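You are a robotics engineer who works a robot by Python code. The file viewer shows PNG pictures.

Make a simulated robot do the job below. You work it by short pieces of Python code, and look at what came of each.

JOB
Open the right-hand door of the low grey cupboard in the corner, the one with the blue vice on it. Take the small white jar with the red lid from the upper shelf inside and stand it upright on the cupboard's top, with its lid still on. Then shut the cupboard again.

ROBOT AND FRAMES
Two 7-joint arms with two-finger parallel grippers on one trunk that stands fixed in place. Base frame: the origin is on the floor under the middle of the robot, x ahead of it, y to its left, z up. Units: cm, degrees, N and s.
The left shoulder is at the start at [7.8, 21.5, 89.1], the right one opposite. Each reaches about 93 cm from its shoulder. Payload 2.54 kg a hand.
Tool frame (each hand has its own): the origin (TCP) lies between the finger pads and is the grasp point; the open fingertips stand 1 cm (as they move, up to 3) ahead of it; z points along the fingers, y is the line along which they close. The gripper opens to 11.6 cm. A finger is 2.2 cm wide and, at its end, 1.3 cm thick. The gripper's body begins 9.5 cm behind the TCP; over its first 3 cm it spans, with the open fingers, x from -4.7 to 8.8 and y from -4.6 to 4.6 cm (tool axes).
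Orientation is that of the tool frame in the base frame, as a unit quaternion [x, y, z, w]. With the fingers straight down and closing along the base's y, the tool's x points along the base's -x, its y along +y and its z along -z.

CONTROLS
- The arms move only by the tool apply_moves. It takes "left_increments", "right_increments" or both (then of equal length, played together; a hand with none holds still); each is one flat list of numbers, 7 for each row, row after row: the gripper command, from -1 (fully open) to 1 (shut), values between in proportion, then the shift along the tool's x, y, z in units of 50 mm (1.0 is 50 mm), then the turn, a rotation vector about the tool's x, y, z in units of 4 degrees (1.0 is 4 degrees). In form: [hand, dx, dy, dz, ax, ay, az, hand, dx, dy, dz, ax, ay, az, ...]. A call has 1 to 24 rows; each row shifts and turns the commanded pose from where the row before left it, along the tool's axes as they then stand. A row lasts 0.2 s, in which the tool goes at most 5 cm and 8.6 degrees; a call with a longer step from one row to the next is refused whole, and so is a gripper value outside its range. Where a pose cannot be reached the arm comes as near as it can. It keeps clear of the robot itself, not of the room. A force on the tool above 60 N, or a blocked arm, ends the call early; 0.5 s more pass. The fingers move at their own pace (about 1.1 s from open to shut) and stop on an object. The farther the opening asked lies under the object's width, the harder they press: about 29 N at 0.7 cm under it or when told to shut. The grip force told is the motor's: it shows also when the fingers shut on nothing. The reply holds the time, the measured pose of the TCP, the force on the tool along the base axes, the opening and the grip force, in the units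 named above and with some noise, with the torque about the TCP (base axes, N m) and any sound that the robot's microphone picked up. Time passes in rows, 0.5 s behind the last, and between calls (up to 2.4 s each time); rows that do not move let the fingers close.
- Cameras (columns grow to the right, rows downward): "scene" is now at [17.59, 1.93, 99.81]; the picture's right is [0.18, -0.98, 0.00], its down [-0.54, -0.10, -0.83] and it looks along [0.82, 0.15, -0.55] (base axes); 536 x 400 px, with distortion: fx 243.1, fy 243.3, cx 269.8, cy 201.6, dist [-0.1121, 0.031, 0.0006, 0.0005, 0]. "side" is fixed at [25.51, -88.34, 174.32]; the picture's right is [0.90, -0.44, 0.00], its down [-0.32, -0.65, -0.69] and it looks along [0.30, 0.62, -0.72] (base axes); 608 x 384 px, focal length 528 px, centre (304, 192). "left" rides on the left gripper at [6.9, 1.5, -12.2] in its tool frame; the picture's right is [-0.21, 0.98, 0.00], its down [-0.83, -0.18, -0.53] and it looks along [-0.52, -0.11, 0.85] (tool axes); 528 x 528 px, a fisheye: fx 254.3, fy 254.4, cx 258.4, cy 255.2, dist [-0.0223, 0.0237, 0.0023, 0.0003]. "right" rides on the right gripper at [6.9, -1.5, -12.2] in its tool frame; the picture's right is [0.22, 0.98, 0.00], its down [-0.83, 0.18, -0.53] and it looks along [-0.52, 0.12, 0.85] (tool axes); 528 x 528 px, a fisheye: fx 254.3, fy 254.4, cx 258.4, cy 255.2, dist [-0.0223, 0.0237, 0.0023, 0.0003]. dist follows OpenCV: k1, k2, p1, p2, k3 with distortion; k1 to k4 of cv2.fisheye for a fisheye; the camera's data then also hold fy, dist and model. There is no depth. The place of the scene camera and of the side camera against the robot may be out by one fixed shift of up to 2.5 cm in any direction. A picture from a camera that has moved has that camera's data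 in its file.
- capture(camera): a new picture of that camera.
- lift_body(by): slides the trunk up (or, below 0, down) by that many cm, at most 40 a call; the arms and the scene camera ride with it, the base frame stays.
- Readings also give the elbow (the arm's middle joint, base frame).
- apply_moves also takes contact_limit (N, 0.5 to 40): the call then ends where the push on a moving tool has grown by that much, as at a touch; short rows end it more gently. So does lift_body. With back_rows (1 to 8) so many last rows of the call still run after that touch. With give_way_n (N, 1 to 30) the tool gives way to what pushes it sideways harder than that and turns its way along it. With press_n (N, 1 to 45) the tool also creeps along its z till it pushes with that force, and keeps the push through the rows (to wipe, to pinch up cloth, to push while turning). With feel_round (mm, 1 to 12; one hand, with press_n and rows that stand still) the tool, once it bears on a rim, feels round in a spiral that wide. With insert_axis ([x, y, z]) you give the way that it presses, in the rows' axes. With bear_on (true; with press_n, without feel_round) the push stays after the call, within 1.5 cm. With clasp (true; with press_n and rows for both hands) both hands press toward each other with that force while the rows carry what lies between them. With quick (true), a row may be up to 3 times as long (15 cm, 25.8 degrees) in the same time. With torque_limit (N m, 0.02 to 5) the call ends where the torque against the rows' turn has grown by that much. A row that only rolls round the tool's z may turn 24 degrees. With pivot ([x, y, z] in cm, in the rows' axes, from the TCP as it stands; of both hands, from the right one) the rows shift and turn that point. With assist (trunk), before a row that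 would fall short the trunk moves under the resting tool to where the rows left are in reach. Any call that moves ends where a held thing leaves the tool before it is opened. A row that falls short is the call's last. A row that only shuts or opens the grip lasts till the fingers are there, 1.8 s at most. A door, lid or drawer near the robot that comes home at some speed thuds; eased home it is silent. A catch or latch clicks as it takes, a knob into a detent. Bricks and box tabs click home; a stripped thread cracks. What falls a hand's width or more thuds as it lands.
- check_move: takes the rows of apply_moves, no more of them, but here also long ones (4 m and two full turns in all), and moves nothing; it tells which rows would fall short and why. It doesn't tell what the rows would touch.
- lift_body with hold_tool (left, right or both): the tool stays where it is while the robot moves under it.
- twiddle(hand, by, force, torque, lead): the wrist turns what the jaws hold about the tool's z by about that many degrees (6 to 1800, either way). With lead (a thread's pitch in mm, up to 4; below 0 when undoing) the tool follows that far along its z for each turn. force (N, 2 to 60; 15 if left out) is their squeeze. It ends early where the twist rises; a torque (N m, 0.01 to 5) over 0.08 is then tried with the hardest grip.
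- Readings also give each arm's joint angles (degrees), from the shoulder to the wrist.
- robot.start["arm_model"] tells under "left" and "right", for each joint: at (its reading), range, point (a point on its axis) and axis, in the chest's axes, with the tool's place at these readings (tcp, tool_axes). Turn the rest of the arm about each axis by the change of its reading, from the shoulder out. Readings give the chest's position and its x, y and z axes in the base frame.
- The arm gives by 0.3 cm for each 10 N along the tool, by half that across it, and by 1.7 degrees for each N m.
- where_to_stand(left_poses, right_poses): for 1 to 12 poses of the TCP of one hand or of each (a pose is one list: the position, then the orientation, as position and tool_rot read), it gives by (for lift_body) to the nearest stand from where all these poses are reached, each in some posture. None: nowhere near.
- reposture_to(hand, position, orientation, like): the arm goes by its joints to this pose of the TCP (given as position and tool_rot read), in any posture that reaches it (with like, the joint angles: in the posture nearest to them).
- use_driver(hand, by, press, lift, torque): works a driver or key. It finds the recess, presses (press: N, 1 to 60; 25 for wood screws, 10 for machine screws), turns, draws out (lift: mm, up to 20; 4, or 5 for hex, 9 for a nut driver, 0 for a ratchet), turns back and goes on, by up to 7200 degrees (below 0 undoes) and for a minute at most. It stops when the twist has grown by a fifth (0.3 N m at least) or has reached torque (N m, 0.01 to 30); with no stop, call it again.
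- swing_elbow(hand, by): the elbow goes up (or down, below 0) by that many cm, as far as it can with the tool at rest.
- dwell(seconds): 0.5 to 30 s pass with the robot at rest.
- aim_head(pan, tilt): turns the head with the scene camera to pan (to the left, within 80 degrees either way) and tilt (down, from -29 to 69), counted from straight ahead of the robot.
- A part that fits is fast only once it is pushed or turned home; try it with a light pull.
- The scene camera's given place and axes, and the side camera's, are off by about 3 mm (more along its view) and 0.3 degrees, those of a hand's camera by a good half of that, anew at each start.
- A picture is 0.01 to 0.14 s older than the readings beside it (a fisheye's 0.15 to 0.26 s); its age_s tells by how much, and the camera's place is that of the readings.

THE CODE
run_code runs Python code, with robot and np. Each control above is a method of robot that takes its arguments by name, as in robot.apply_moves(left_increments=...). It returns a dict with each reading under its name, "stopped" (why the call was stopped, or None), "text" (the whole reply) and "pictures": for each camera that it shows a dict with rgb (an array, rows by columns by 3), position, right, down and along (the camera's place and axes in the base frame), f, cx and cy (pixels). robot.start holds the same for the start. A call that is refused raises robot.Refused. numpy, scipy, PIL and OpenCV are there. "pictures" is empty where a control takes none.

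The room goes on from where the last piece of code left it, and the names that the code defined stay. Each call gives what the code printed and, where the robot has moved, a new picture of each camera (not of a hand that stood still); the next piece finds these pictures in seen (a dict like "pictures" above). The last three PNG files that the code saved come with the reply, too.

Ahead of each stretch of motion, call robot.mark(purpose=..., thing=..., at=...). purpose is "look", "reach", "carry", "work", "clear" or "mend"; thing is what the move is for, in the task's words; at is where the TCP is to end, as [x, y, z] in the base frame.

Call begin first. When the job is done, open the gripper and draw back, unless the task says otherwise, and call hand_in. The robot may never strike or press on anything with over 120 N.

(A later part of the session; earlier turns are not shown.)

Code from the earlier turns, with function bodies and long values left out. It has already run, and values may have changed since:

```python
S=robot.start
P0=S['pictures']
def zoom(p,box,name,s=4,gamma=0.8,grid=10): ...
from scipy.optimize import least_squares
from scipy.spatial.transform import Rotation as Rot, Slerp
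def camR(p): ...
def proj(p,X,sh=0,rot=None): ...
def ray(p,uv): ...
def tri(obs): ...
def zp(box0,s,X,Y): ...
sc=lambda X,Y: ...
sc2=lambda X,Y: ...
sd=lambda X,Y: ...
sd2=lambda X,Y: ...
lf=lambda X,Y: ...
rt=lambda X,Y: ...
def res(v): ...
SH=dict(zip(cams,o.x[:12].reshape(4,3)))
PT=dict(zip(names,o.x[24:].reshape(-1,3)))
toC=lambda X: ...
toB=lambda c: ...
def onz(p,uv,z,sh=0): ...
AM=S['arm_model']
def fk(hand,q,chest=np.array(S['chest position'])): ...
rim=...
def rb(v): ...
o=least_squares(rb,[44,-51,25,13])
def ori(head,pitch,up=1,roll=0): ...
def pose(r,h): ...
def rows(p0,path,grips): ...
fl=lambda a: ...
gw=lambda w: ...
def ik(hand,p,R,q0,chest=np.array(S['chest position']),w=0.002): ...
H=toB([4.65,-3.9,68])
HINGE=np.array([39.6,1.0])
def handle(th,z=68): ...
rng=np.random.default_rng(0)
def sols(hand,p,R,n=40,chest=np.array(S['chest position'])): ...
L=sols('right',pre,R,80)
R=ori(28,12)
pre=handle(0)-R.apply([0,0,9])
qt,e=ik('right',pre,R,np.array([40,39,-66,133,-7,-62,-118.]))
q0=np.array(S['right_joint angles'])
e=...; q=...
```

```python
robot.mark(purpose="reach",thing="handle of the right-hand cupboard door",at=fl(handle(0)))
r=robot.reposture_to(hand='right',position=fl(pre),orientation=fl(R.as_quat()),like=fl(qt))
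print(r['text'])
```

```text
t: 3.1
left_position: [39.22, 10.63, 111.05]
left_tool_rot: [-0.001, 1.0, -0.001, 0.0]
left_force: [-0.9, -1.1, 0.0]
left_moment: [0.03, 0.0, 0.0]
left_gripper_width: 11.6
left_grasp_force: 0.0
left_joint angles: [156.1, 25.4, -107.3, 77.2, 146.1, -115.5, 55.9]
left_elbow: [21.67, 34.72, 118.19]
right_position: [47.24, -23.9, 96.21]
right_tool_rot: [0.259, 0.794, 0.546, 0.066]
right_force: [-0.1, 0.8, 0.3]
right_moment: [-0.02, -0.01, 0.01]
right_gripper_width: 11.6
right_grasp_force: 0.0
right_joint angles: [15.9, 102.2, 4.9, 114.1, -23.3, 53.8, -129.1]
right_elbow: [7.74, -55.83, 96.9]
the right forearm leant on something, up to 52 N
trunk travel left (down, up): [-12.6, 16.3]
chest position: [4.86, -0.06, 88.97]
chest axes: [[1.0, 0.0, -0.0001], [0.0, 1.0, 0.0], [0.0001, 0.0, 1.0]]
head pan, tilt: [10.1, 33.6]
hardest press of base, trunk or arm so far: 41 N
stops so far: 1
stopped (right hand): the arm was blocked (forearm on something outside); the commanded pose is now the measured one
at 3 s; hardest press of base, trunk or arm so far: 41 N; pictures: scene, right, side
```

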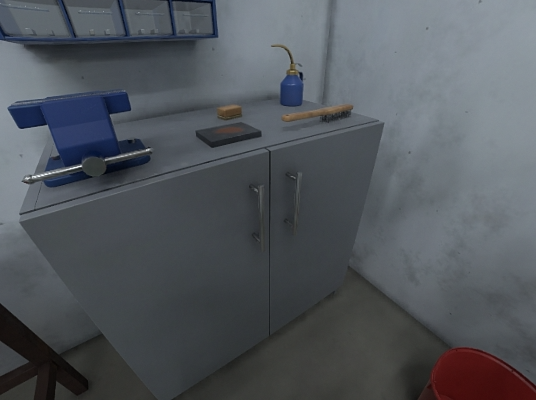

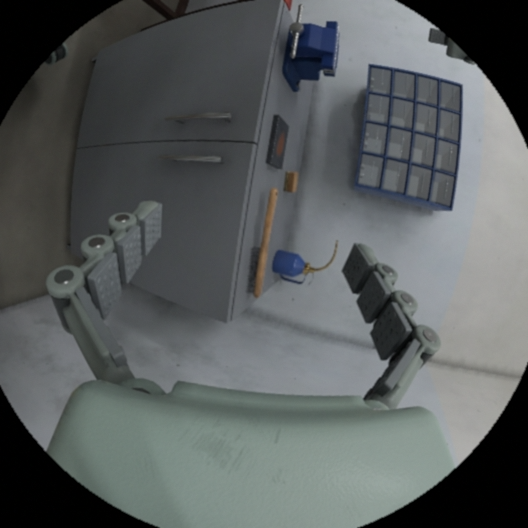

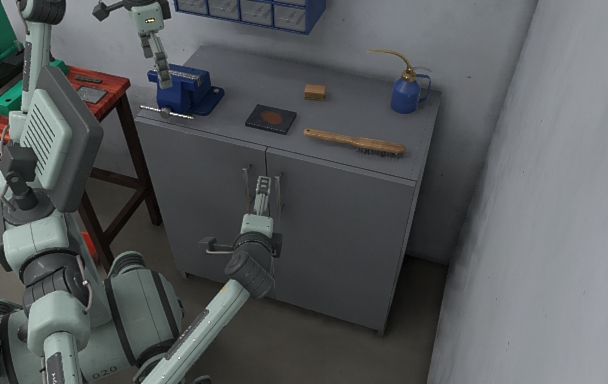

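```python
P1=dict(seen)
zoom(P0['right'],(0,0,264,200),'a.png',4)
zoom(P0['left'],(0,40,200,260),'b.png',4)
zoom(P1['side'],(0,184,304,384),'c.png',4)
```

```text
at 3 s; hardest press of base, trunk or arm so far: 41 N; pictures: a.png, b.png, c.png
```

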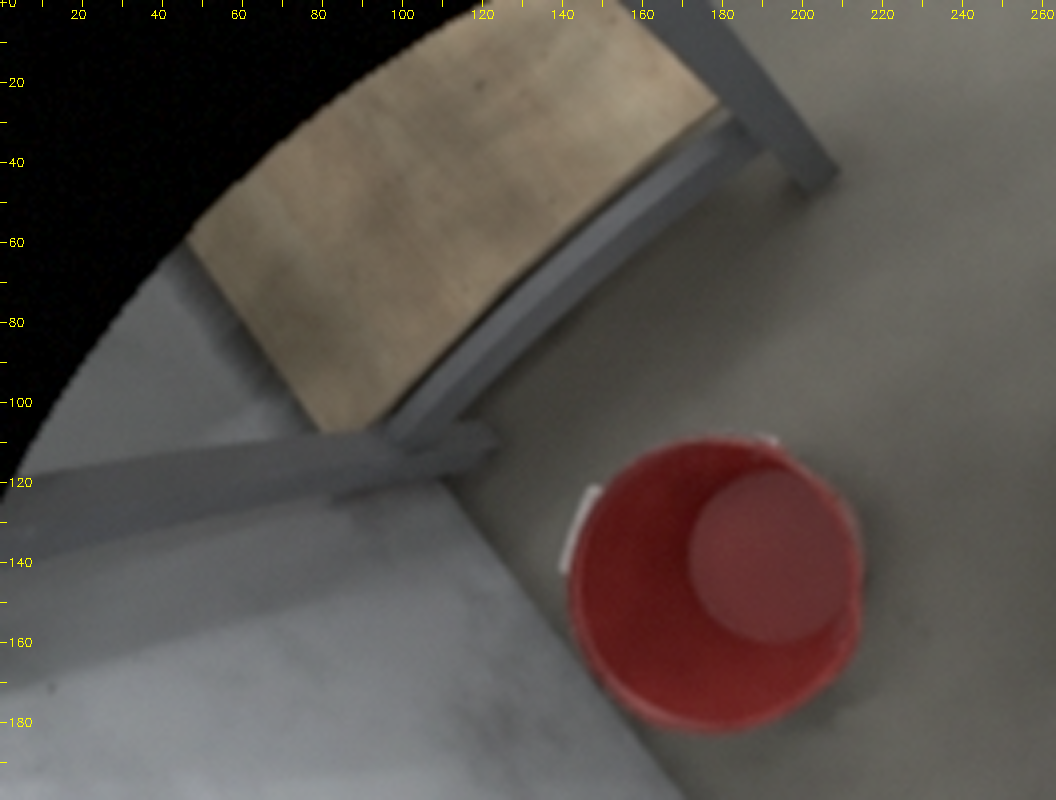

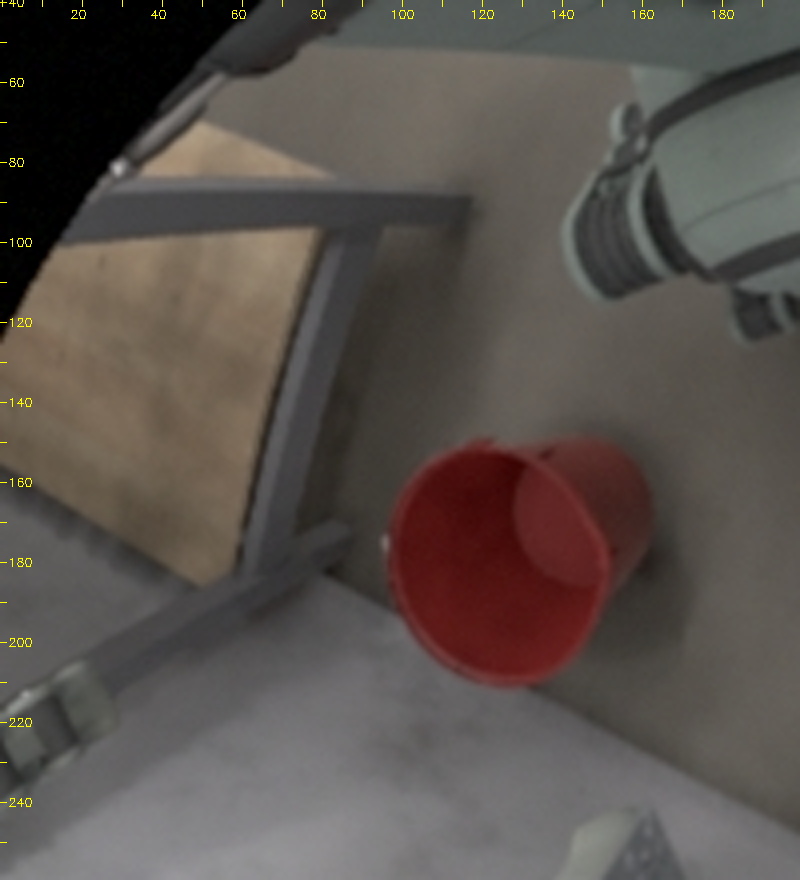

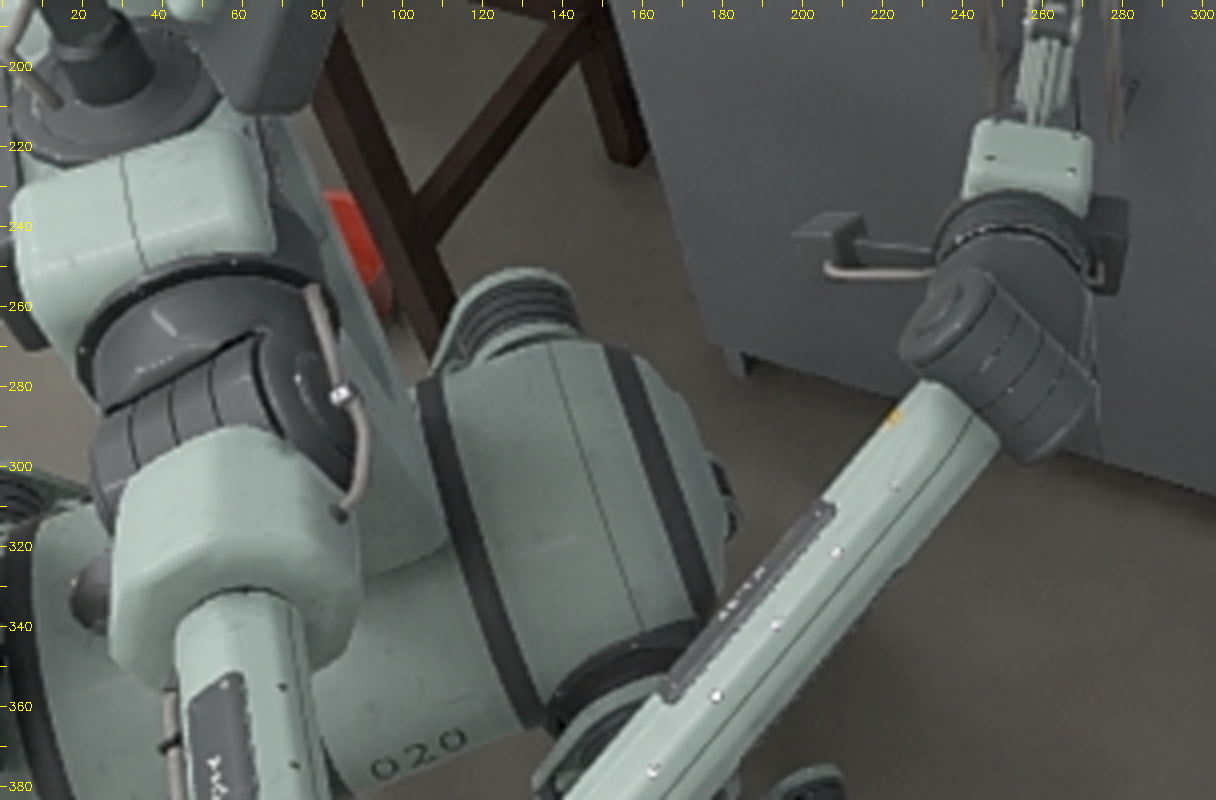

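```python
for c,uv in [('right',(209.5,43)),('right',(202,49)),('right',(124,109)),('left',(117,89)),('left',(87,174))]:
    x=onz(P0[c],uv,0);print(c,x,toC(x))
robot.mark(purpose="look",thing="workbench beside the right elbow",at=fl(r['right_position']))
r=robot.aim_head(pan=-78,tilt=20)
print(r['text'])
PB=robot.capture(camera='scene')['pictures']['scene']
print({a:b for a,b in PB.items() if a!='rgb'})
zoom(PB,(0,0,536,400),'a.png',2,grid=20)
```

```text
right [ -1.94 -52.13   0.  ] [ -1.26 -88.31   0.  ]
right [  1.27 -54.8    0.  ] [  2.89 -87.93   0.  ]
right [ 32.05 -88.01   0.  ] [ 48.14 -89.65   0.  ]
left [ -2.15 -52.91   0.  ] [ -0.86 -89.01   0.  ]
left [ 34.05 -89.07   0.  ] [ 50.3  -88.98   0.  ]
t: 5.1
left_position: [39.22, 10.62, 111.04]
left_tool_rot: [-0.001, 1.0, -0.001, 0.0]
left_force: [-0.2, -0.8, -0.4]
left_moment: [-0.04, 0.02, 0.01]
left_gripper_width: 11.6
left_grasp_force: 0.1
left_joint angles: [156.1, 25.5, -107.3, 77.2, 146.1, -115.4, 55.9]
left_elbow: [21.67, 34.72, 118.19]
right_position: [47.24, -23.9, 96.21]
right_tool_rot: [0.259, 0.794, 0.546, 0.065]
right_force: [-0.1, 0.3, 0.4]
right_moment: [0.02, 0.03, 0.0]
right_gripper_width: 11.6
right_grasp_force: 0.1
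right_joint angles: [15.8, 102.2, 5.0, 114.1, -23.3, 53.8, -129.1]
right_elbow: [7.86, -56.02, 96.95]
trunk travel left (down, up): [-12.6, 16.3]
chest position: [4.86, -0.06, 88.98]
chest axes: [[1.0, 0.0, 0.0], [0.0, 1.0, 0.0], [0.0, 0.0, 1.0]]
head pan, tilt: [-77.9, 19.9]
hardest press of base, trunk or arm so far: 41 N
stops so far: 1
{'position': array([  9.24, -11.41, 102.37]), 'right': array([-0.98, -0.21,  0.  ]), 'down': array([-0.07,  0.33, -0.94]), 'along': array([ 0.2 , -0.92, -0.34]), 'f': 243.1, 'cx': 269.8, 'cy': 201.6, 'fy': 243.3, 'dist': array([-0.11,  0.03,  0.  ,  0.  ,  0.  ]), 'model': 'radial', 'age_s': 0.026}
at 5 s; hardest press of base, trunk or arm so far: 41 N; pictures: scene, side, a.png
```

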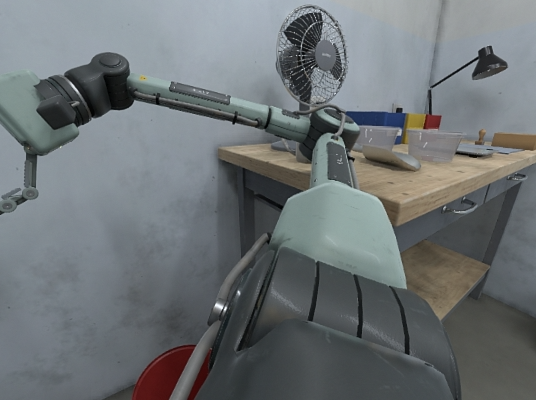

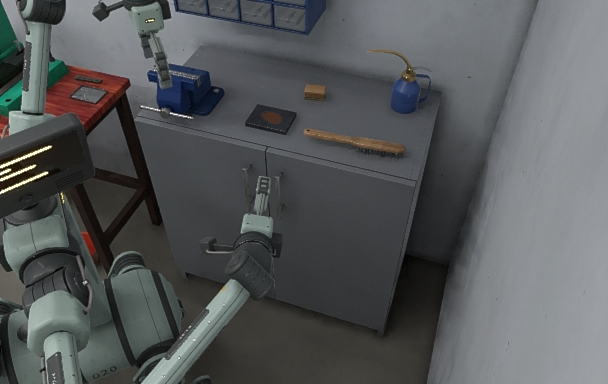

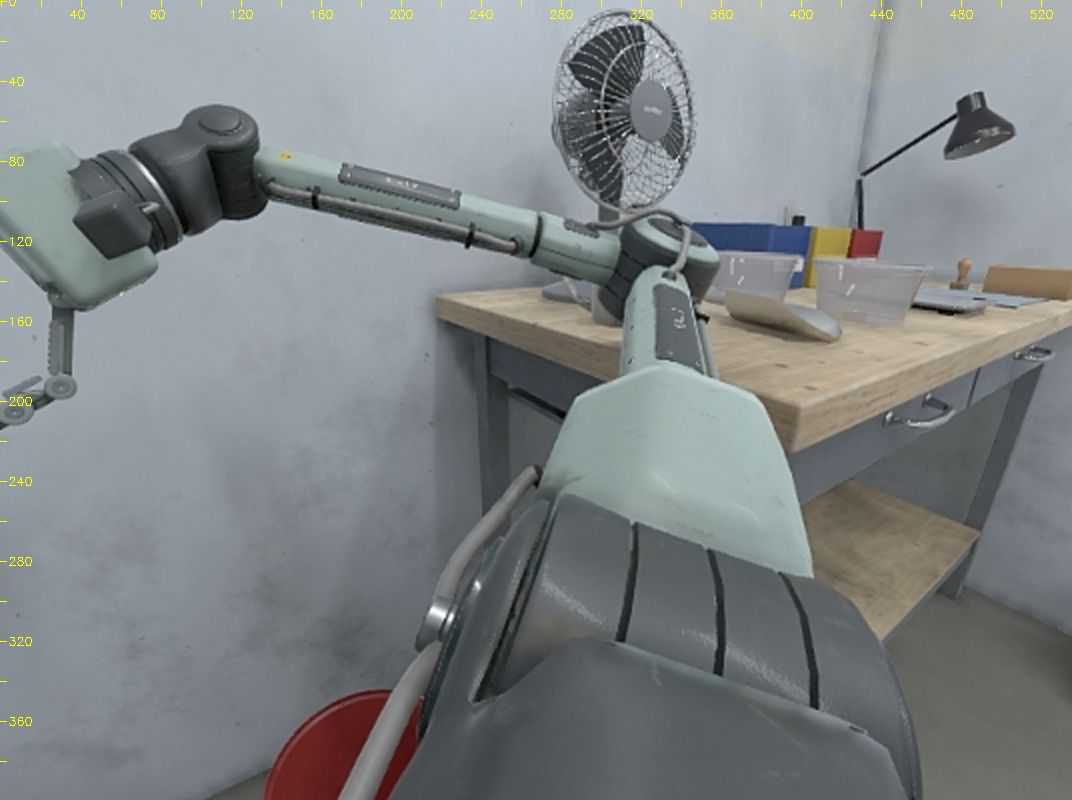

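```python
for z in (86,88,90,91,92,93):
    print(z,[toC(onz(PB,uv,z,SH['scene'])) for uv in [(399,202),(218.5,147.5),(305,177),(500,161)]])
zoom(PB,(200,90,460,240),'a.png',4)
print(toC(r['right_elbow']))
```

```text
86 [array([ -1.54, -93.22,  86.  ]), array([ 85.86, -93.98,  86.  ]), array([ 21.21, -90.63,  86.  ]), array([   1.66, -173.19,   86.  ])]
88 [array([ -4.41, -87.55,  88.  ]), array([ 70.86, -88.2 ,  88.  ]), array([ 15.18, -85.31,  88.  ]), array([  -1.65, -156.42,   88.  ])]
90 [array([ -7.28, -81.88,  90.  ]), array([ 55.86, -82.42,  90.  ]), array([  9.15, -80.  ,  90.  ]), array([  -4.97, -139.64,   90.  ])]
91 [array([ -8.72, -79.04,  91.  ]), array([ 48.36, -79.53,  91.  ]), array([  6.14, -77.34,  91.  ]), array([  -6.62, -131.26,   91.  ])]
92 [array([-10.15, -76.2 ,  92.  ]), array([ 40.86, -76.64,  92.  ]), array([  3.12, -74.69,  92.  ]), array([  -8.28, -122.87,   92.  ])]
93 [array([-11.59, -73.36,  93.  ]), array([ 33.35, -73.75,  93.  ]), array([  0.11, -72.03,  93.  ]), array([  -9.94, -114.48,   93.  ])]
[  8.41 -84.13  96.95]
at 5 s; hardest press of base, trunk or arm so far: 41 N; pictures: a.png
```

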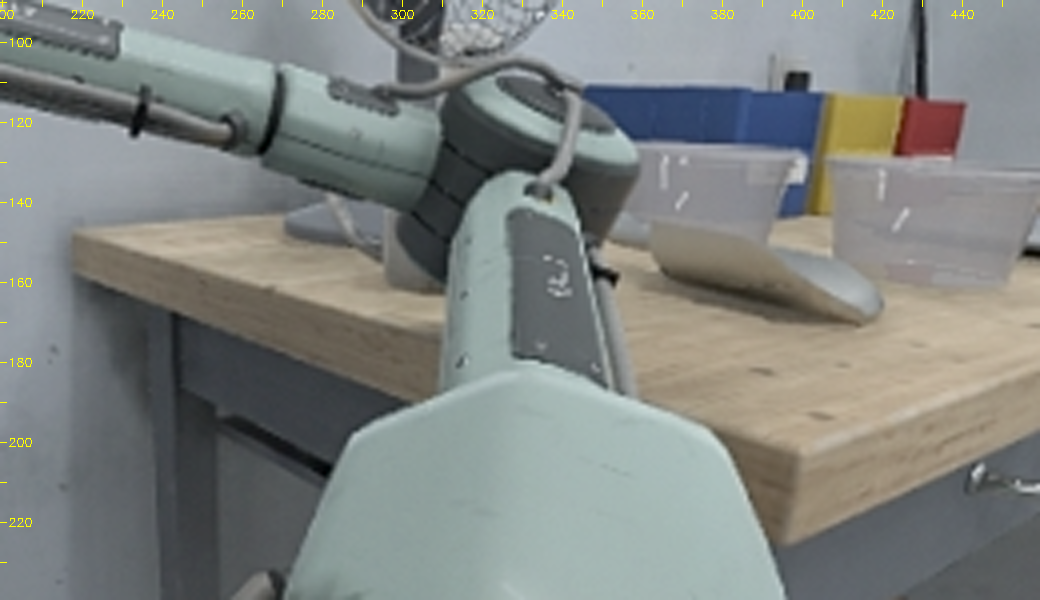

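```python
def dbox(c,lo,hi): return np.linalg.norm(np.maximum(0,np.maximum(np.array(lo)-c,c-np.array(hi))),axis=-1)
def dbench(x):
    c=toC(x);return np.minimum(dbox(c,[-7.5,-250,86],[57,-81.5,90]),dbox(c,[-1.5,-250,0],[57,-88,86]))
qn=np.array(r['right_joint angles']);ch=np.array(r['chest position'])
R=ori(28,10);pre=handle(0,67.5)-R.apply([0,0,9])
for low in (0,-11):
 for seed in ([40,39,-66,133,-7,-62,-118.],[59,43,-85,133,-9,-66,-101.],[75,42,-95,133,-10,-68,-88.],[87,39,-114,133,-10,-69,-77.]):
    qt,e=ik('right',pre,R,np.array(seed),ch+[0,0,low])
    ds=[]
    for lift in (10,13,15.5):
        ds.append(min(dbench(fk('right',qn+(qt-qn)*s,ch+[0,0,lift])[2][3]) for s in np.linspace(0,1,40)))
    q=qt;tr=[]
    for d in (6,3,0): q,e=ik('right',handle(0,67.5)-R.apply([0,0,d]),R,q,ch+[0,0,low],w=.02)
    for th in range(0,81,4):
        q,e=ik('right',handle(th,67.5),ori(28+th*.42,10),q,ch+[0,0,low],w=.02);el=fk('right',q,ch+[0,0,low])[2][3];tr.append((dbench(el),th,toC(el),q))
    m=min(tr,key=lambda t:t[0])
    print(low,qt.round(0),toC(fk('right',qt,ch+[0,0,low])[2][3]),'swing clr',np.array(ds),'arc',round(m[0],1),m[1],m[2],tr[-1][3].round(0))
for uv in [(285,150),(304,162),(412,170),(366,158)]: print(toC(onz(PB,uv,90,SH['scene'])))
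```

```text
0 [  35.   42.  -65.  132.  -17.  -53. -114.] [ 11.26 -64.02  67.29] swing clr [2.13 3.76 5.25] arc 4.7 52 [  9.94 -82.12  81.34] [ 42.  60. -38.  54. -31.  76. -94.]
0 [ 55.  46. -86. 132. -21. -57. -96.] [ 15.79 -61.69  74.24] swing clr [3.24 5.31 7.16] arc 5.7 48 [  7.74 -82.3   76.35] [ 37.  56. -23.  54. -42.  80. -90.]
0 [  69.   45. -101.  132.  -22.  -61.  -86.] [ 17.7  -59.44  79.18] swing clr [3.94 6.24 8.27] arc 1.0 52 [ 12.28 -80.48  87.34] [  87.   64. -123.   54. -161.  -74.   63.]
0 [  83.   42. -117.  132.  -23.  -66.  -74.] [ 18.69 -56.23  85.  ] swing clr [4.5  6.96 9.11] arc 1.8 52 [ 12.85 -79.74  88.93] [  93.   62. -134.   54. -154.  -75.   60.]
-11 [  49.   41.  -60.  139.    4.  -65. -121.] [ 14.6 -59.7  60.8] swing clr [2.98 4.94 6.69] arc 4.8 52 [ 10.13 -83.18  77.62] [ 79.  72. -86.  62.  -8.  71. -94.]
-11 [  68.   46.  -79.  139.    2.  -65. -104.] [ 17.89 -59.63  68.84] swing clr [4.18 6.51 8.58] arc 4.8 52 [ 10.12 -83.19  77.61] [ 86.  72. -96.  62.  -4.  71. -96.]
-11 [ 82.  47. -93. 139.   0. -64. -93.] [ 18.91 -59.01  74.45] swing clr [4.9  7.46 9.67] arc 4.8 52 [ 10.12 -83.19  77.6 ] [  90.   72. -101.   62.   -2.   71.  -98.]
-11 [  98.   45. -109.  139.   -1.  -64.  -80.] [ 18.92 -57.78  80.9 ] swing clr [ 5.51  8.19 10.5 ] arc 4.8 52 [ 10.12 -83.19  77.59] [  93.   71. -107.   62.    1.   71.  -99.]
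[ 38.4  -97.15  90.  ]
[ 20.07 -89.11  90.  ]
[   2.03 -103.37   90.  ]
[  16.2  -106.94   90.  ]
at 5 s; hardest press of base, trunk or arm so far: 41 N; pictures: none, as the robot has not moved
```

```python
def headf(th): return 45+np.interp(th,[0,20,32,45,60,76],[0,26,38,44,42,32])
R=ori(45,10);pre=handle(0,67.5)-R.apply([0,0,9])
for low in (-5,-11):
 for seed in ([40,39,-66,133,-7,-62,-118.],[59,43,-85,133,-9,-66,-101.],[75,42,-95,133,-10,-68,-88.],[87,39,-114,133,-10,-69,-77.],[105,50,-124,133,-10,-49,-77.]):
    qt,e=ik('right',pre,R,np.array(seed),ch+[0,0,low])
    ds=[]
    for lift in (13,15.5):
        ds.append(min(dbench(fk('right',qn+(qt-qn)*s,ch+[0,0,lift])[2][3]) for s in np.linspace(0,1,40)))
    q=qt;tr=[]
    for d in (6,3,0): q,e=ik('right',handle(0,67.5)-R.apply([0,0,d]),R,q,ch+[0,0,low],w=.02)
    for th in range(0,77,2):
        q,e=ik('right',handle(th,67.5),ori(headf(th),10),q,ch+[0,0,low],w=.02);el=fk('right',q,ch+[0,0,low])[2][3];tr.append((dbench(el),th,toC(el),q))
    m=min(tr,key=lambda t:t[0])
    print(low,qt.round(0),toC(fk('right',qt,ch+[0,0,low])[2][3]),'swing clr',np.array(ds),'arc',round(m[0],1),m[1],m[2],tr[-1][3].round(0))
for t in tr[::3]: print(round(t[0],1),t[1],t[2],t[3].round(0))
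```

```text
-5 [  51.   57.  -67.  129.   10.  -26. -121.] [ 15.76 -68.06  71.55] swing clr [5.71 7.64] arc 10.9 40 [ 17.34 -70.71  84.55] [  88.   59. -117.   44.    9.   92. -110.]
-5 [  66.   59.  -84.  129.   -4.  -26. -102.] [ 17.34 -67.37  76.1 ] swing clr [7.08 9.25] arc 10.8 40 [ 16.87 -71.76  81.29] [  79.   60.  -97.   44.   -3.   92. -106.]
-5 [ 77.  59. -97. 129. -13. -27. -89.] [ 18.12 -66.57  79.34] swing clr [ 7.88 10.15] arc 11.6 40 [ 16.46 -72.19  79.11] [  73.   60.  -83.   44.  -11.   92. -102.]
-5 [  90.   57. -111.  129.  -23.  -29.  -74.] [ 18.66 -65.25  83.26] swing clr [ 8.53 10.87] arc 13.0 50 [ 16.01 -72.25  76.83] [ 66.  59. -67.  44. -20.  93. -99.]
-5 [  96.   56. -118.  129.  -27.  -30.  -67.] [ 18.76 -64.47  85.19] swing clr [ 8.73 11.08] arc 13.8 50 [ 15.75 -72.24  75.72] [ 63.  58. -61.  44. -24.  94. -97.]
-11 [  59.   58.  -65.  132.   24.  -31. -127.] [ 16.87 -67.32  68.27] swing clr [6.61 8.7 ] arc 11.5 40 [ 16.75 -70.06  85.26] [ 106.   57. -140.   48.   21.   92. -110.]
-11 [  77.   60.  -85.  132.   11.  -28. -108.] [ 18.04 -67.22  73.79] swing clr [ 8.16 10.46] arc 10.9 40 [ 16.82 -71.85  80.94] [  98.   61. -120.   48.    8.   91. -105.]
-11 [ 89.  60. -99. 132.   2. -27. -95.] [ 18.38 -66.79  77.34] swing clr [ 8.9  11.27] arc 11.8 40 [ 16.71 -72.47  78.47] [  90.   62. -105.   48.   -0.   91. -101.]
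-11 [ 101.   58. -113.  132.   -8.  -28.  -80.] [ 18.39 -66.    81.24] swing clr [ 9.4 11.8] arc 13.2 40 [ 16.52 -72.82  76.1 ] [ 82.  63. -90.  48.  -9.  91. -97.]
-11 [ 107.   57. -119.  132.  -13.  -28.  -73.] [ 18.24 -65.48  83.17] swing clr [ 9.53 11.94] arc 13.9 50 [ 16.43 -72.86  75.09] [ 79.  63. -82.  48. -12.  91. -96.]
25.6 0 [ 18.6  -56.09  82.6 ] [ 101.   42. -115.  118.  -13.  -30.  -69.]
20.6 6 [ 18.96 -61.59  80.58] [  98.   51. -111.  119.  -21.  -15.  -68.]
17.4 12 [ 18.45 -66.42  77.27] [  89.   59. -100.  117.  -26.    2.  -70.]
16.1 18 [ 17.58 -69.57  75.14] [ 80.  64. -89. 113. -21.  19. -78.]
15.1 24 [ 16.97 -71.37  74.8 ] [ 78.  67. -85. 108. -17.  34. -84.]
14.5 30 [ 16.67 -72.21  74.85] [ 77.  69. -84. 102. -15.  47. -88.]
14.1 36 [ 16.46 -72.75  74.96] [ 77.  70. -83.  96. -14.  58. -90.]
14.0 42 [ 16.43 -72.86  75.03] [ 77.  70. -83.  90. -13.  67. -92.]
14.0 48 [ 16.45 -72.82  75.07] [ 77.  70. -83.  83. -13.  74. -93.]
14.0 54 [ 16.5  -72.7   75.09] [ 77.  70. -83.  77. -12.  80. -94.]
14.7 60 [ 16.84 -71.79  75.  ] [ 78.  68. -83.  69. -12.  85. -95.]
15.0 66 [ 17.   -71.34  74.97] [ 78.  67. -83.  62. -12.  87. -95.]
15.9 72 [ 17.39 -70.11  74.86] [ 78.  65. -82.  54. -12.  90. -95.]
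at 5 s; hardest press of base, trunk or arm so far: 41 N; pictures: none, as the robot has not moved
```

```python
for s in np.linspace(0,1,9):
    p,Rm,pts=fk('right',qn+(qt-qn)*s,ch+[0,0,15.5])
    print(toC(p),'wrist',toC(pts[5]),'elb',toC(pts[3]))
robot.mark(purpose="mend",thing="right elbow, lifted clear of the workbench",at=fl(np.array(r['right_position'])+[0,0,15.5]))
r=robot.lift_body(by=15.5)
print(r['text'])
```

```text
[ 13.46 -33.46 111.83] wrist [ 20.92 -53.73 121.1 ] elb [  8.11 -84.03 112.3 ]
[ 15.26 -31.75 110.9 ] wrist [ 21.59 -53.73 116.3 ] elb [  8.74 -84.31 108.57]
[ 15.97 -29.09 109.74] wrist [ 21.23 -51.89 111.89] elb [  9.97 -83.35 105.29]
[ 15.41 -25.61 108.41] wrist [ 19.8  -48.69 108.28] elb [ 11.65 -81.31 102.84]
[ 13.59 -21.69 106.85] wrist [ 17.34 -44.85 105.58] elb [ 13.55 -78.46 101.56]
[ 10.81 -17.9  104.9 ] wrist [ 14.1  -41.14 103.65] elb [ 15.43 -75.11 101.61]
[  7.73 -14.85 102.34] wrist [ 10.51 -38.19 102.19] elb [ 17.01 -71.61 103.06]
[  5.32 -13.03  99.12] wrist [  7.16 -36.4  100.89] elb [ 18.02 -68.3  105.81]
[  4.65 -12.76  95.56] wrist [  4.65 -35.91  99.64] elb [ 18.24 -65.48 109.67]
t: 7.6
left_position: [39.26, 10.51, 126.44]
left_tool_rot: [-0.001, 1.0, -0.001, 0.0]
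left_force: [0.0, 0.0, 1.0]
left_moment: [-0.01, -0.01, -0.01]
left_gripper_width: 11.6
left_grasp_force: 0.0
left_joint angles: [156.5, 25.2, -108.0, 77.1, 146.5, -115.2, 55.5]
left_elbow: [21.37, 34.73, 133.9]
right_position: [47.15, -23.86, 111.75]
right_tool_rot: [0.259, 0.794, 0.546, 0.065]
right_force: [-0.2, -0.4, 0.3]
right_moment: [-0.01, -0.01, -0.01]
right_gripper_width: 11.6
right_grasp_force: 0.0
right_joint angles: [16.2, 102.2, 4.6, 114.1, -23.4, 53.8, -129.1]
right_elbow: [7.7, -55.78, 112.15]
trunk travel left (down, up): [-28.1, 0.8]
chest position: [4.86, -0.03, 104.42]
chest axes: [[1.0, 0.0, -0.0001], [0.0, 1.0, 0.0], [0.0001, 0.0, 1.0]]
head pan, tilt: [-77.9, 19.9]
hardest press of base, trunk or arm so far: 41 N
stops so far: 1
at 8 s; hardest press of base, trunk or arm so far: 41 N; pictures: scene, right, left, side
```

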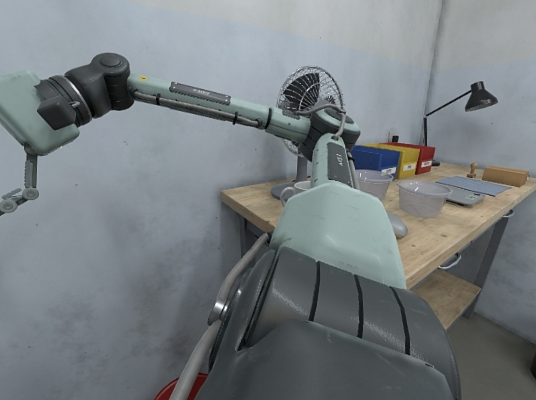

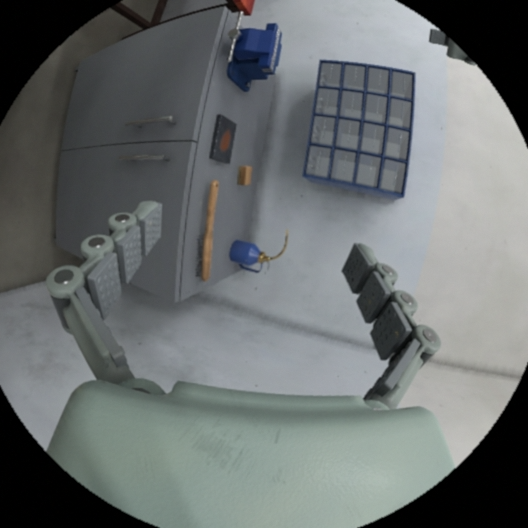

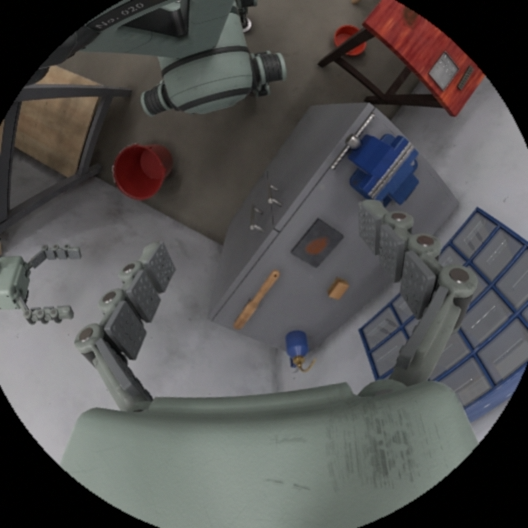

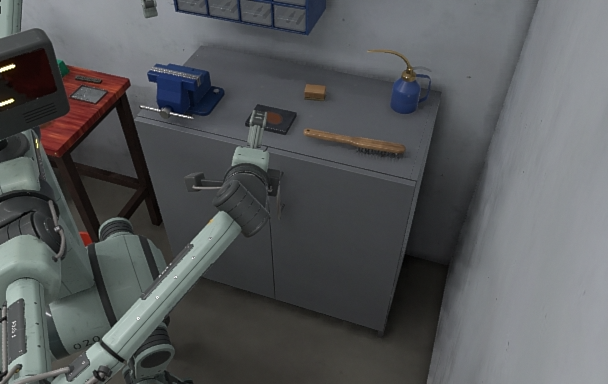

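```python
P2=dict(seen)
zoom(P2['scene'],(200,130,460,300),'a.png',4)
zoom(PB,(270,100,370,180),'b.png',10)
print(toC(tri([(PB,(218.5,147.5),SH['scene']),(P2['scene'],(221,191),SH['scene'])])))
for z in (97,99,101): print([toC(onz(P2['scene'],uv,z,SH['scene'])) for uv in [(293,185),(300,190),(305,181),(312,181)]])
for uv in [(296,158),(299,161),(305,162),(310,162)]: print(toC(onz(PB,uv,90,SH['scene'])))
```

```text
[ 56.94 -82.77  89.86]
[array([ 29.47, -93.58,  97.  ]), array([ 24.72, -92.19,  97.  ]), array([ 30.96, -99.29,  97.  ]), array([  29.83, -101.07,   97.  ])]
[array([ 24.  , -89.21,  99.  ]), array([ 19.74, -87.96,  99.  ]), array([ 25.32, -94.31,  99.  ]), array([ 24.32, -95.91,  99.  ])]
[array([ 18.52, -84.84, 101.  ]), array([ 14.77, -83.74, 101.  ]), array([ 19.69, -89.34, 101.  ]), array([ 18.81, -90.74, 101.  ])]
[ 25.28 -90.94  90.  ]
[ 21.66 -88.93  90.  ]
[ 19.95 -89.31  90.  ]
[ 19.35 -90.31  90.  ]
at 8 s; hardest press of base, trunk or arm so far: 41 N; pictures: a.png, b.png
```

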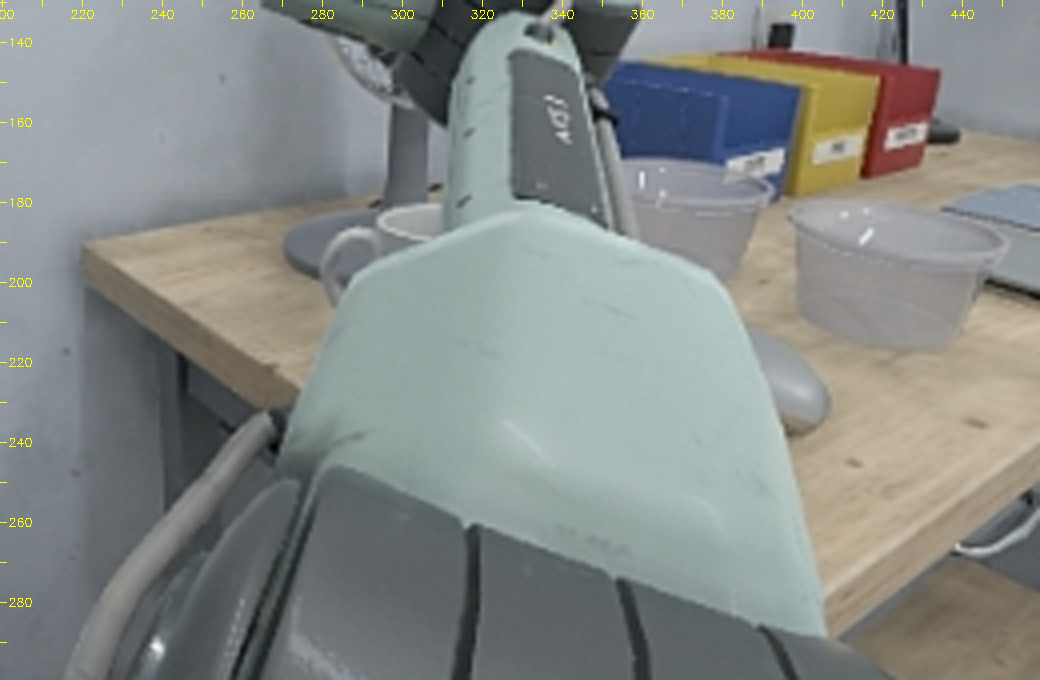

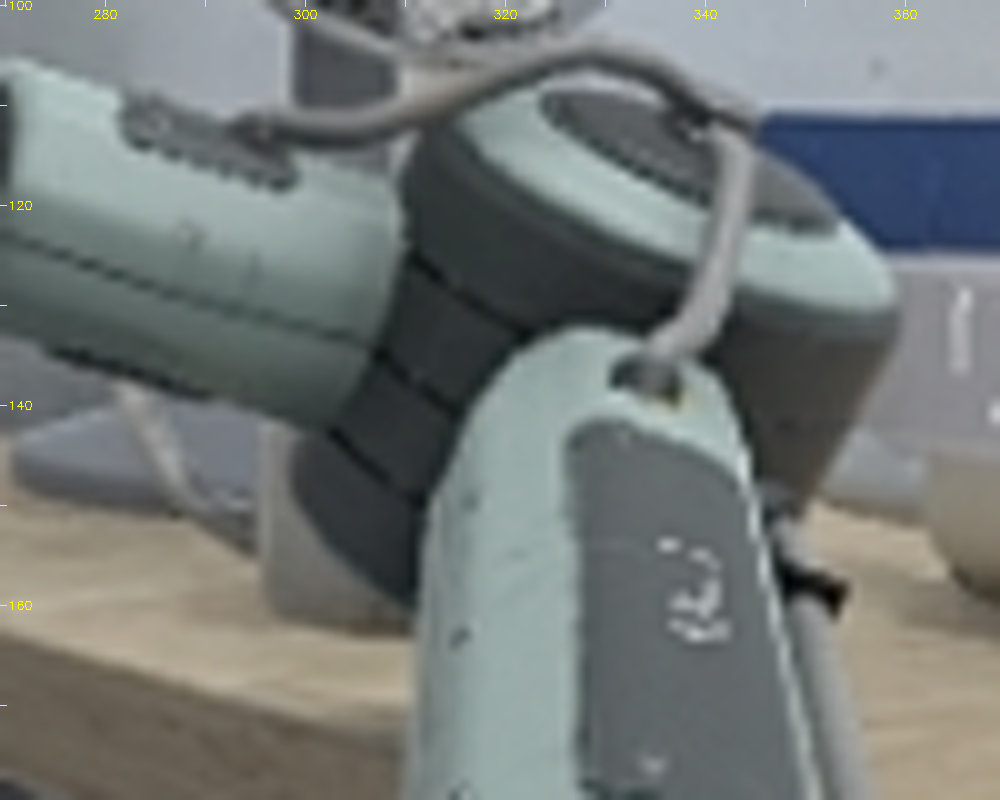

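```python
tgt=pre+[0,0,26.5]
robot.mark(purpose="reach",thing="handle of the right-hand cupboard door",at=fl(handle(0,67.5)))
r=robot.reposture_to(hand='right',position=fl(tgt),orientation=fl(R.as_quat()),like=fl(qt))
print(r['text'],toC(r['right_elbow']))
```

```text
t: 11.5
left_position: [39.26, 10.53, 126.48]
left_tool_rot: [-0.001, 1.0, -0.001, 0.0]
left_force: [0.0, 0.0, 0.0]
left_moment: [0.03, 0.01, -0.03]
left_gripper_width: 11.6
left_grasp_force: 0.1
left_joint angles: [156.5, 25.3, -108.0, 77.2, 146.4, -115.2, 55.5]
left_elbow: [21.14, 34.63, 133.99]
right_position: [55.65, -2.84, 95.55]
right_tool_rot: [0.708, 0.293, 0.594, -0.246]
right_force: [-0.2, 0.6, 0.5]
right_moment: [0.04, 0.0, -0.03]
right_gripper_width: 11.6
right_grasp_force: 0.0
right_joint angles: [105.6, 56.9, -117.3, 131.6, -12.3, -28.1, -74.2]
right_elbow: [28.02, -49.86, 109.27]
trunk travel left (down, up): [-28.1, 0.8]
chest position: [4.81, -0.05, 104.38]
chest axes: [[1.0, 0.0, -0.0002], [0.0, 1.0, -0.0001], [0.0002, 0.0001, 1.0]]
head pan, tilt: [-77.9, 19.9]
hardest press of base, trunk or arm so far: 41 N
stops so far: 1 [ 18.31 -65.52 109.27]
at 12 s; hardest press of base, trunk or arm so far: 41 N; pictures: scene, right, side
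```

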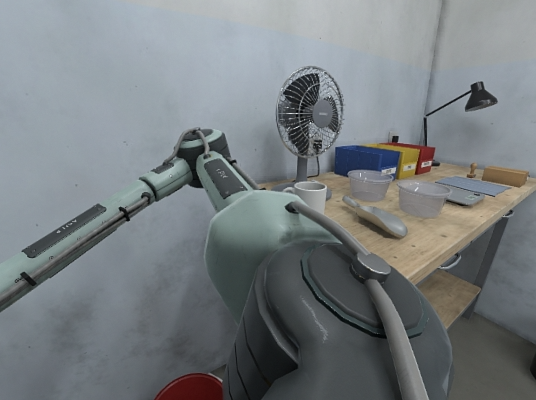

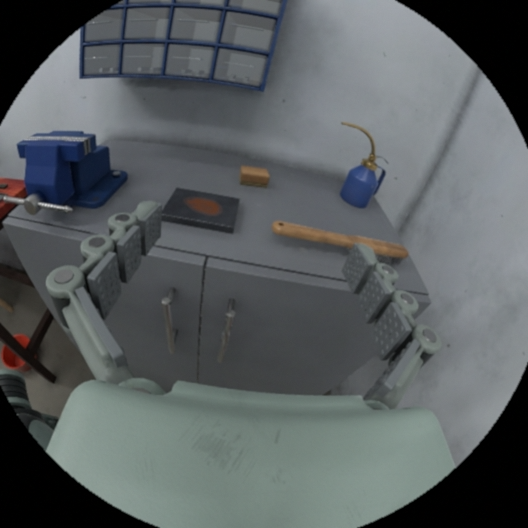

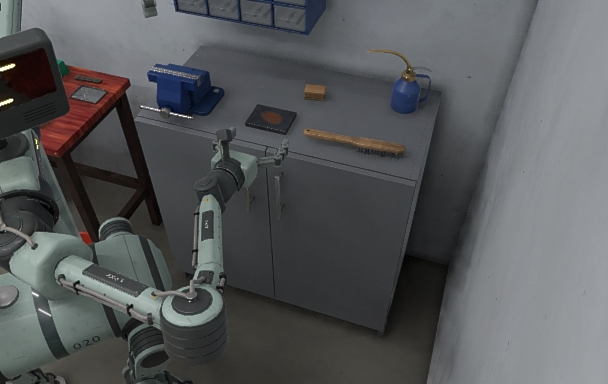

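```python
P3=dict(seen)
robot.mark(purpose="reach",thing="handle of the right-hand cupboard door",at=fl(pre))
robot.aim_head(pan=0,tilt=25)
r=robot.lift_body(by=-26.5)
print(r['text'],toC(r['right_elbow']))
```

```text
t: 17.3
left_position: [39.18, 10.52, 100.09]
left_tool_rot: [-0.001, 1.0, -0.001, 0.0]
left_force: [0.2, 0.0, -0.9]
left_moment: [0.01, 0.0, -0.03]
left_gripper_width: 11.6
left_grasp_force: 0.1
left_joint angles: [156.6, 25.3, -108.1, 77.2, 146.5, -115.2, 55.4]
left_elbow: [21.15, 34.53, 107.49]
right_position: [55.63, -2.98, 69.07]
right_tool_rot: [0.708, 0.293, 0.594, -0.246]
right_force: [-0.2, 1.1, 0.6]
right_moment: [0.0, -0.01, -0.03]
right_gripper_width: 11.6
right_grasp_force: 0.0
right_joint angles: [105.6, 57.0, -117.2, 131.6, -12.2, -28.1, -74.4]
right_elbow: [28.07, -50.26, 82.58]
trunk travel left (down, up): [-1.6, 27.3]
chest position: [4.8, -0.05, 78.03]
chest axes: [[1.0, 0.0, 0.0], [0.0, 1.0, 0.0], [0.0, 0.0, 1.0]]
head pan, tilt: [0.0, 24.9]
hardest press of base, trunk or arm so far: 41 N
stops so far: 1 [ 18.63 -65.77  82.58]
at 17 s; hardest press of base, trunk or arm so far: 41 N; pictures: scene, right, left, side
```

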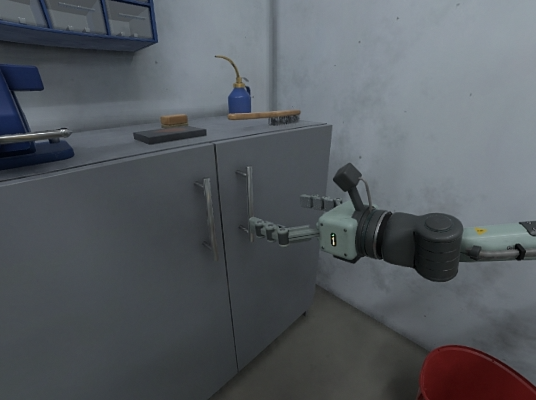

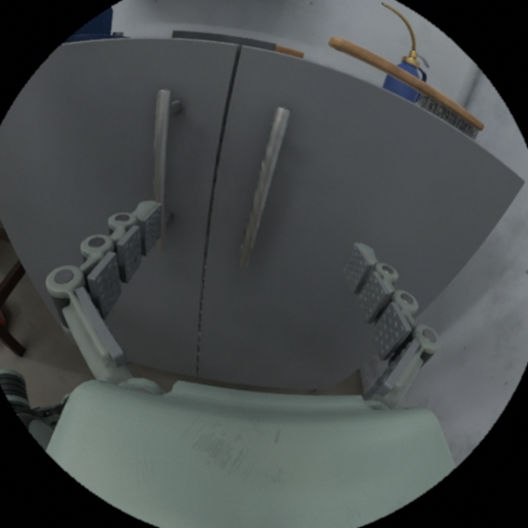

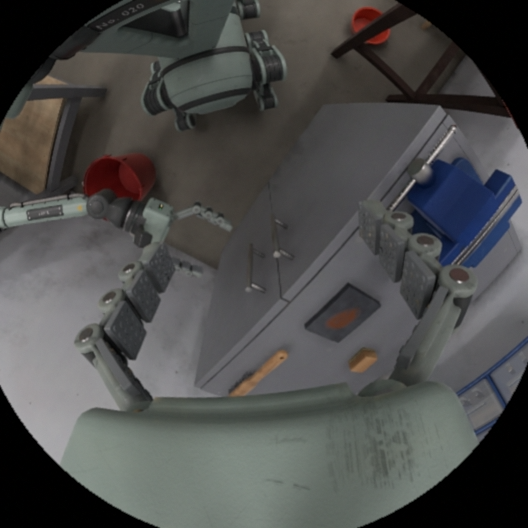

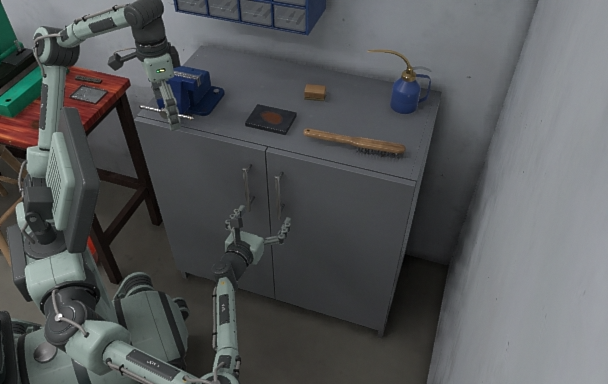

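```python
P4=dict(seen)
def mark_img(p,pts,sh=0):
    return proj(p,pts,sh)
print(proj(P4['right'],[PT['hR_top'],PT['hR_bot'],PT['hL_top'],PT['hL_bot'],PT['gap_front']]))
print(proj(P4['scene'],[PT['hR_top'],PT['hR_bot'],PT['hL_top'],PT['hL_bot'],PT['gap_front'],r['right_position']],SH['scene']))
print(proj(P4['left'],[PT['hR_top'],PT['hR_bot'],PT['hL_top'],PT['hL_bot'],PT['gap_front'],r['right_position']]))
zoom(P4['right'],(130,30,390,300),'a.png',4)
zoom(P4['scene'],(180,130,360,280),'b.png',5)
zoom(P4['left'],(160,190,320,320),'c.png',5)
```

```text
[[281.   107.82]
 [242.06 267.9 ]
 [161.89  91.66]
 [157.53 251.87]
 [237.52  46.04]]
[[249.13 164.93]
 [252.36 240.32]
 [206.67 177.16]
 [215.75 259.35]
 [214.93 142.9 ]
 [284.01 210.77]]
[[246.49 288.99]
 [248.9  244.66]
 [274.55 253.89]
 [270.5  214.4 ]
 [279.18 297.4 ]
 [209.68 249.62]]
at 17 s; hardest press of base, trunk or arm so far: 41 N; pictures: a.png, b.png, c.png
```

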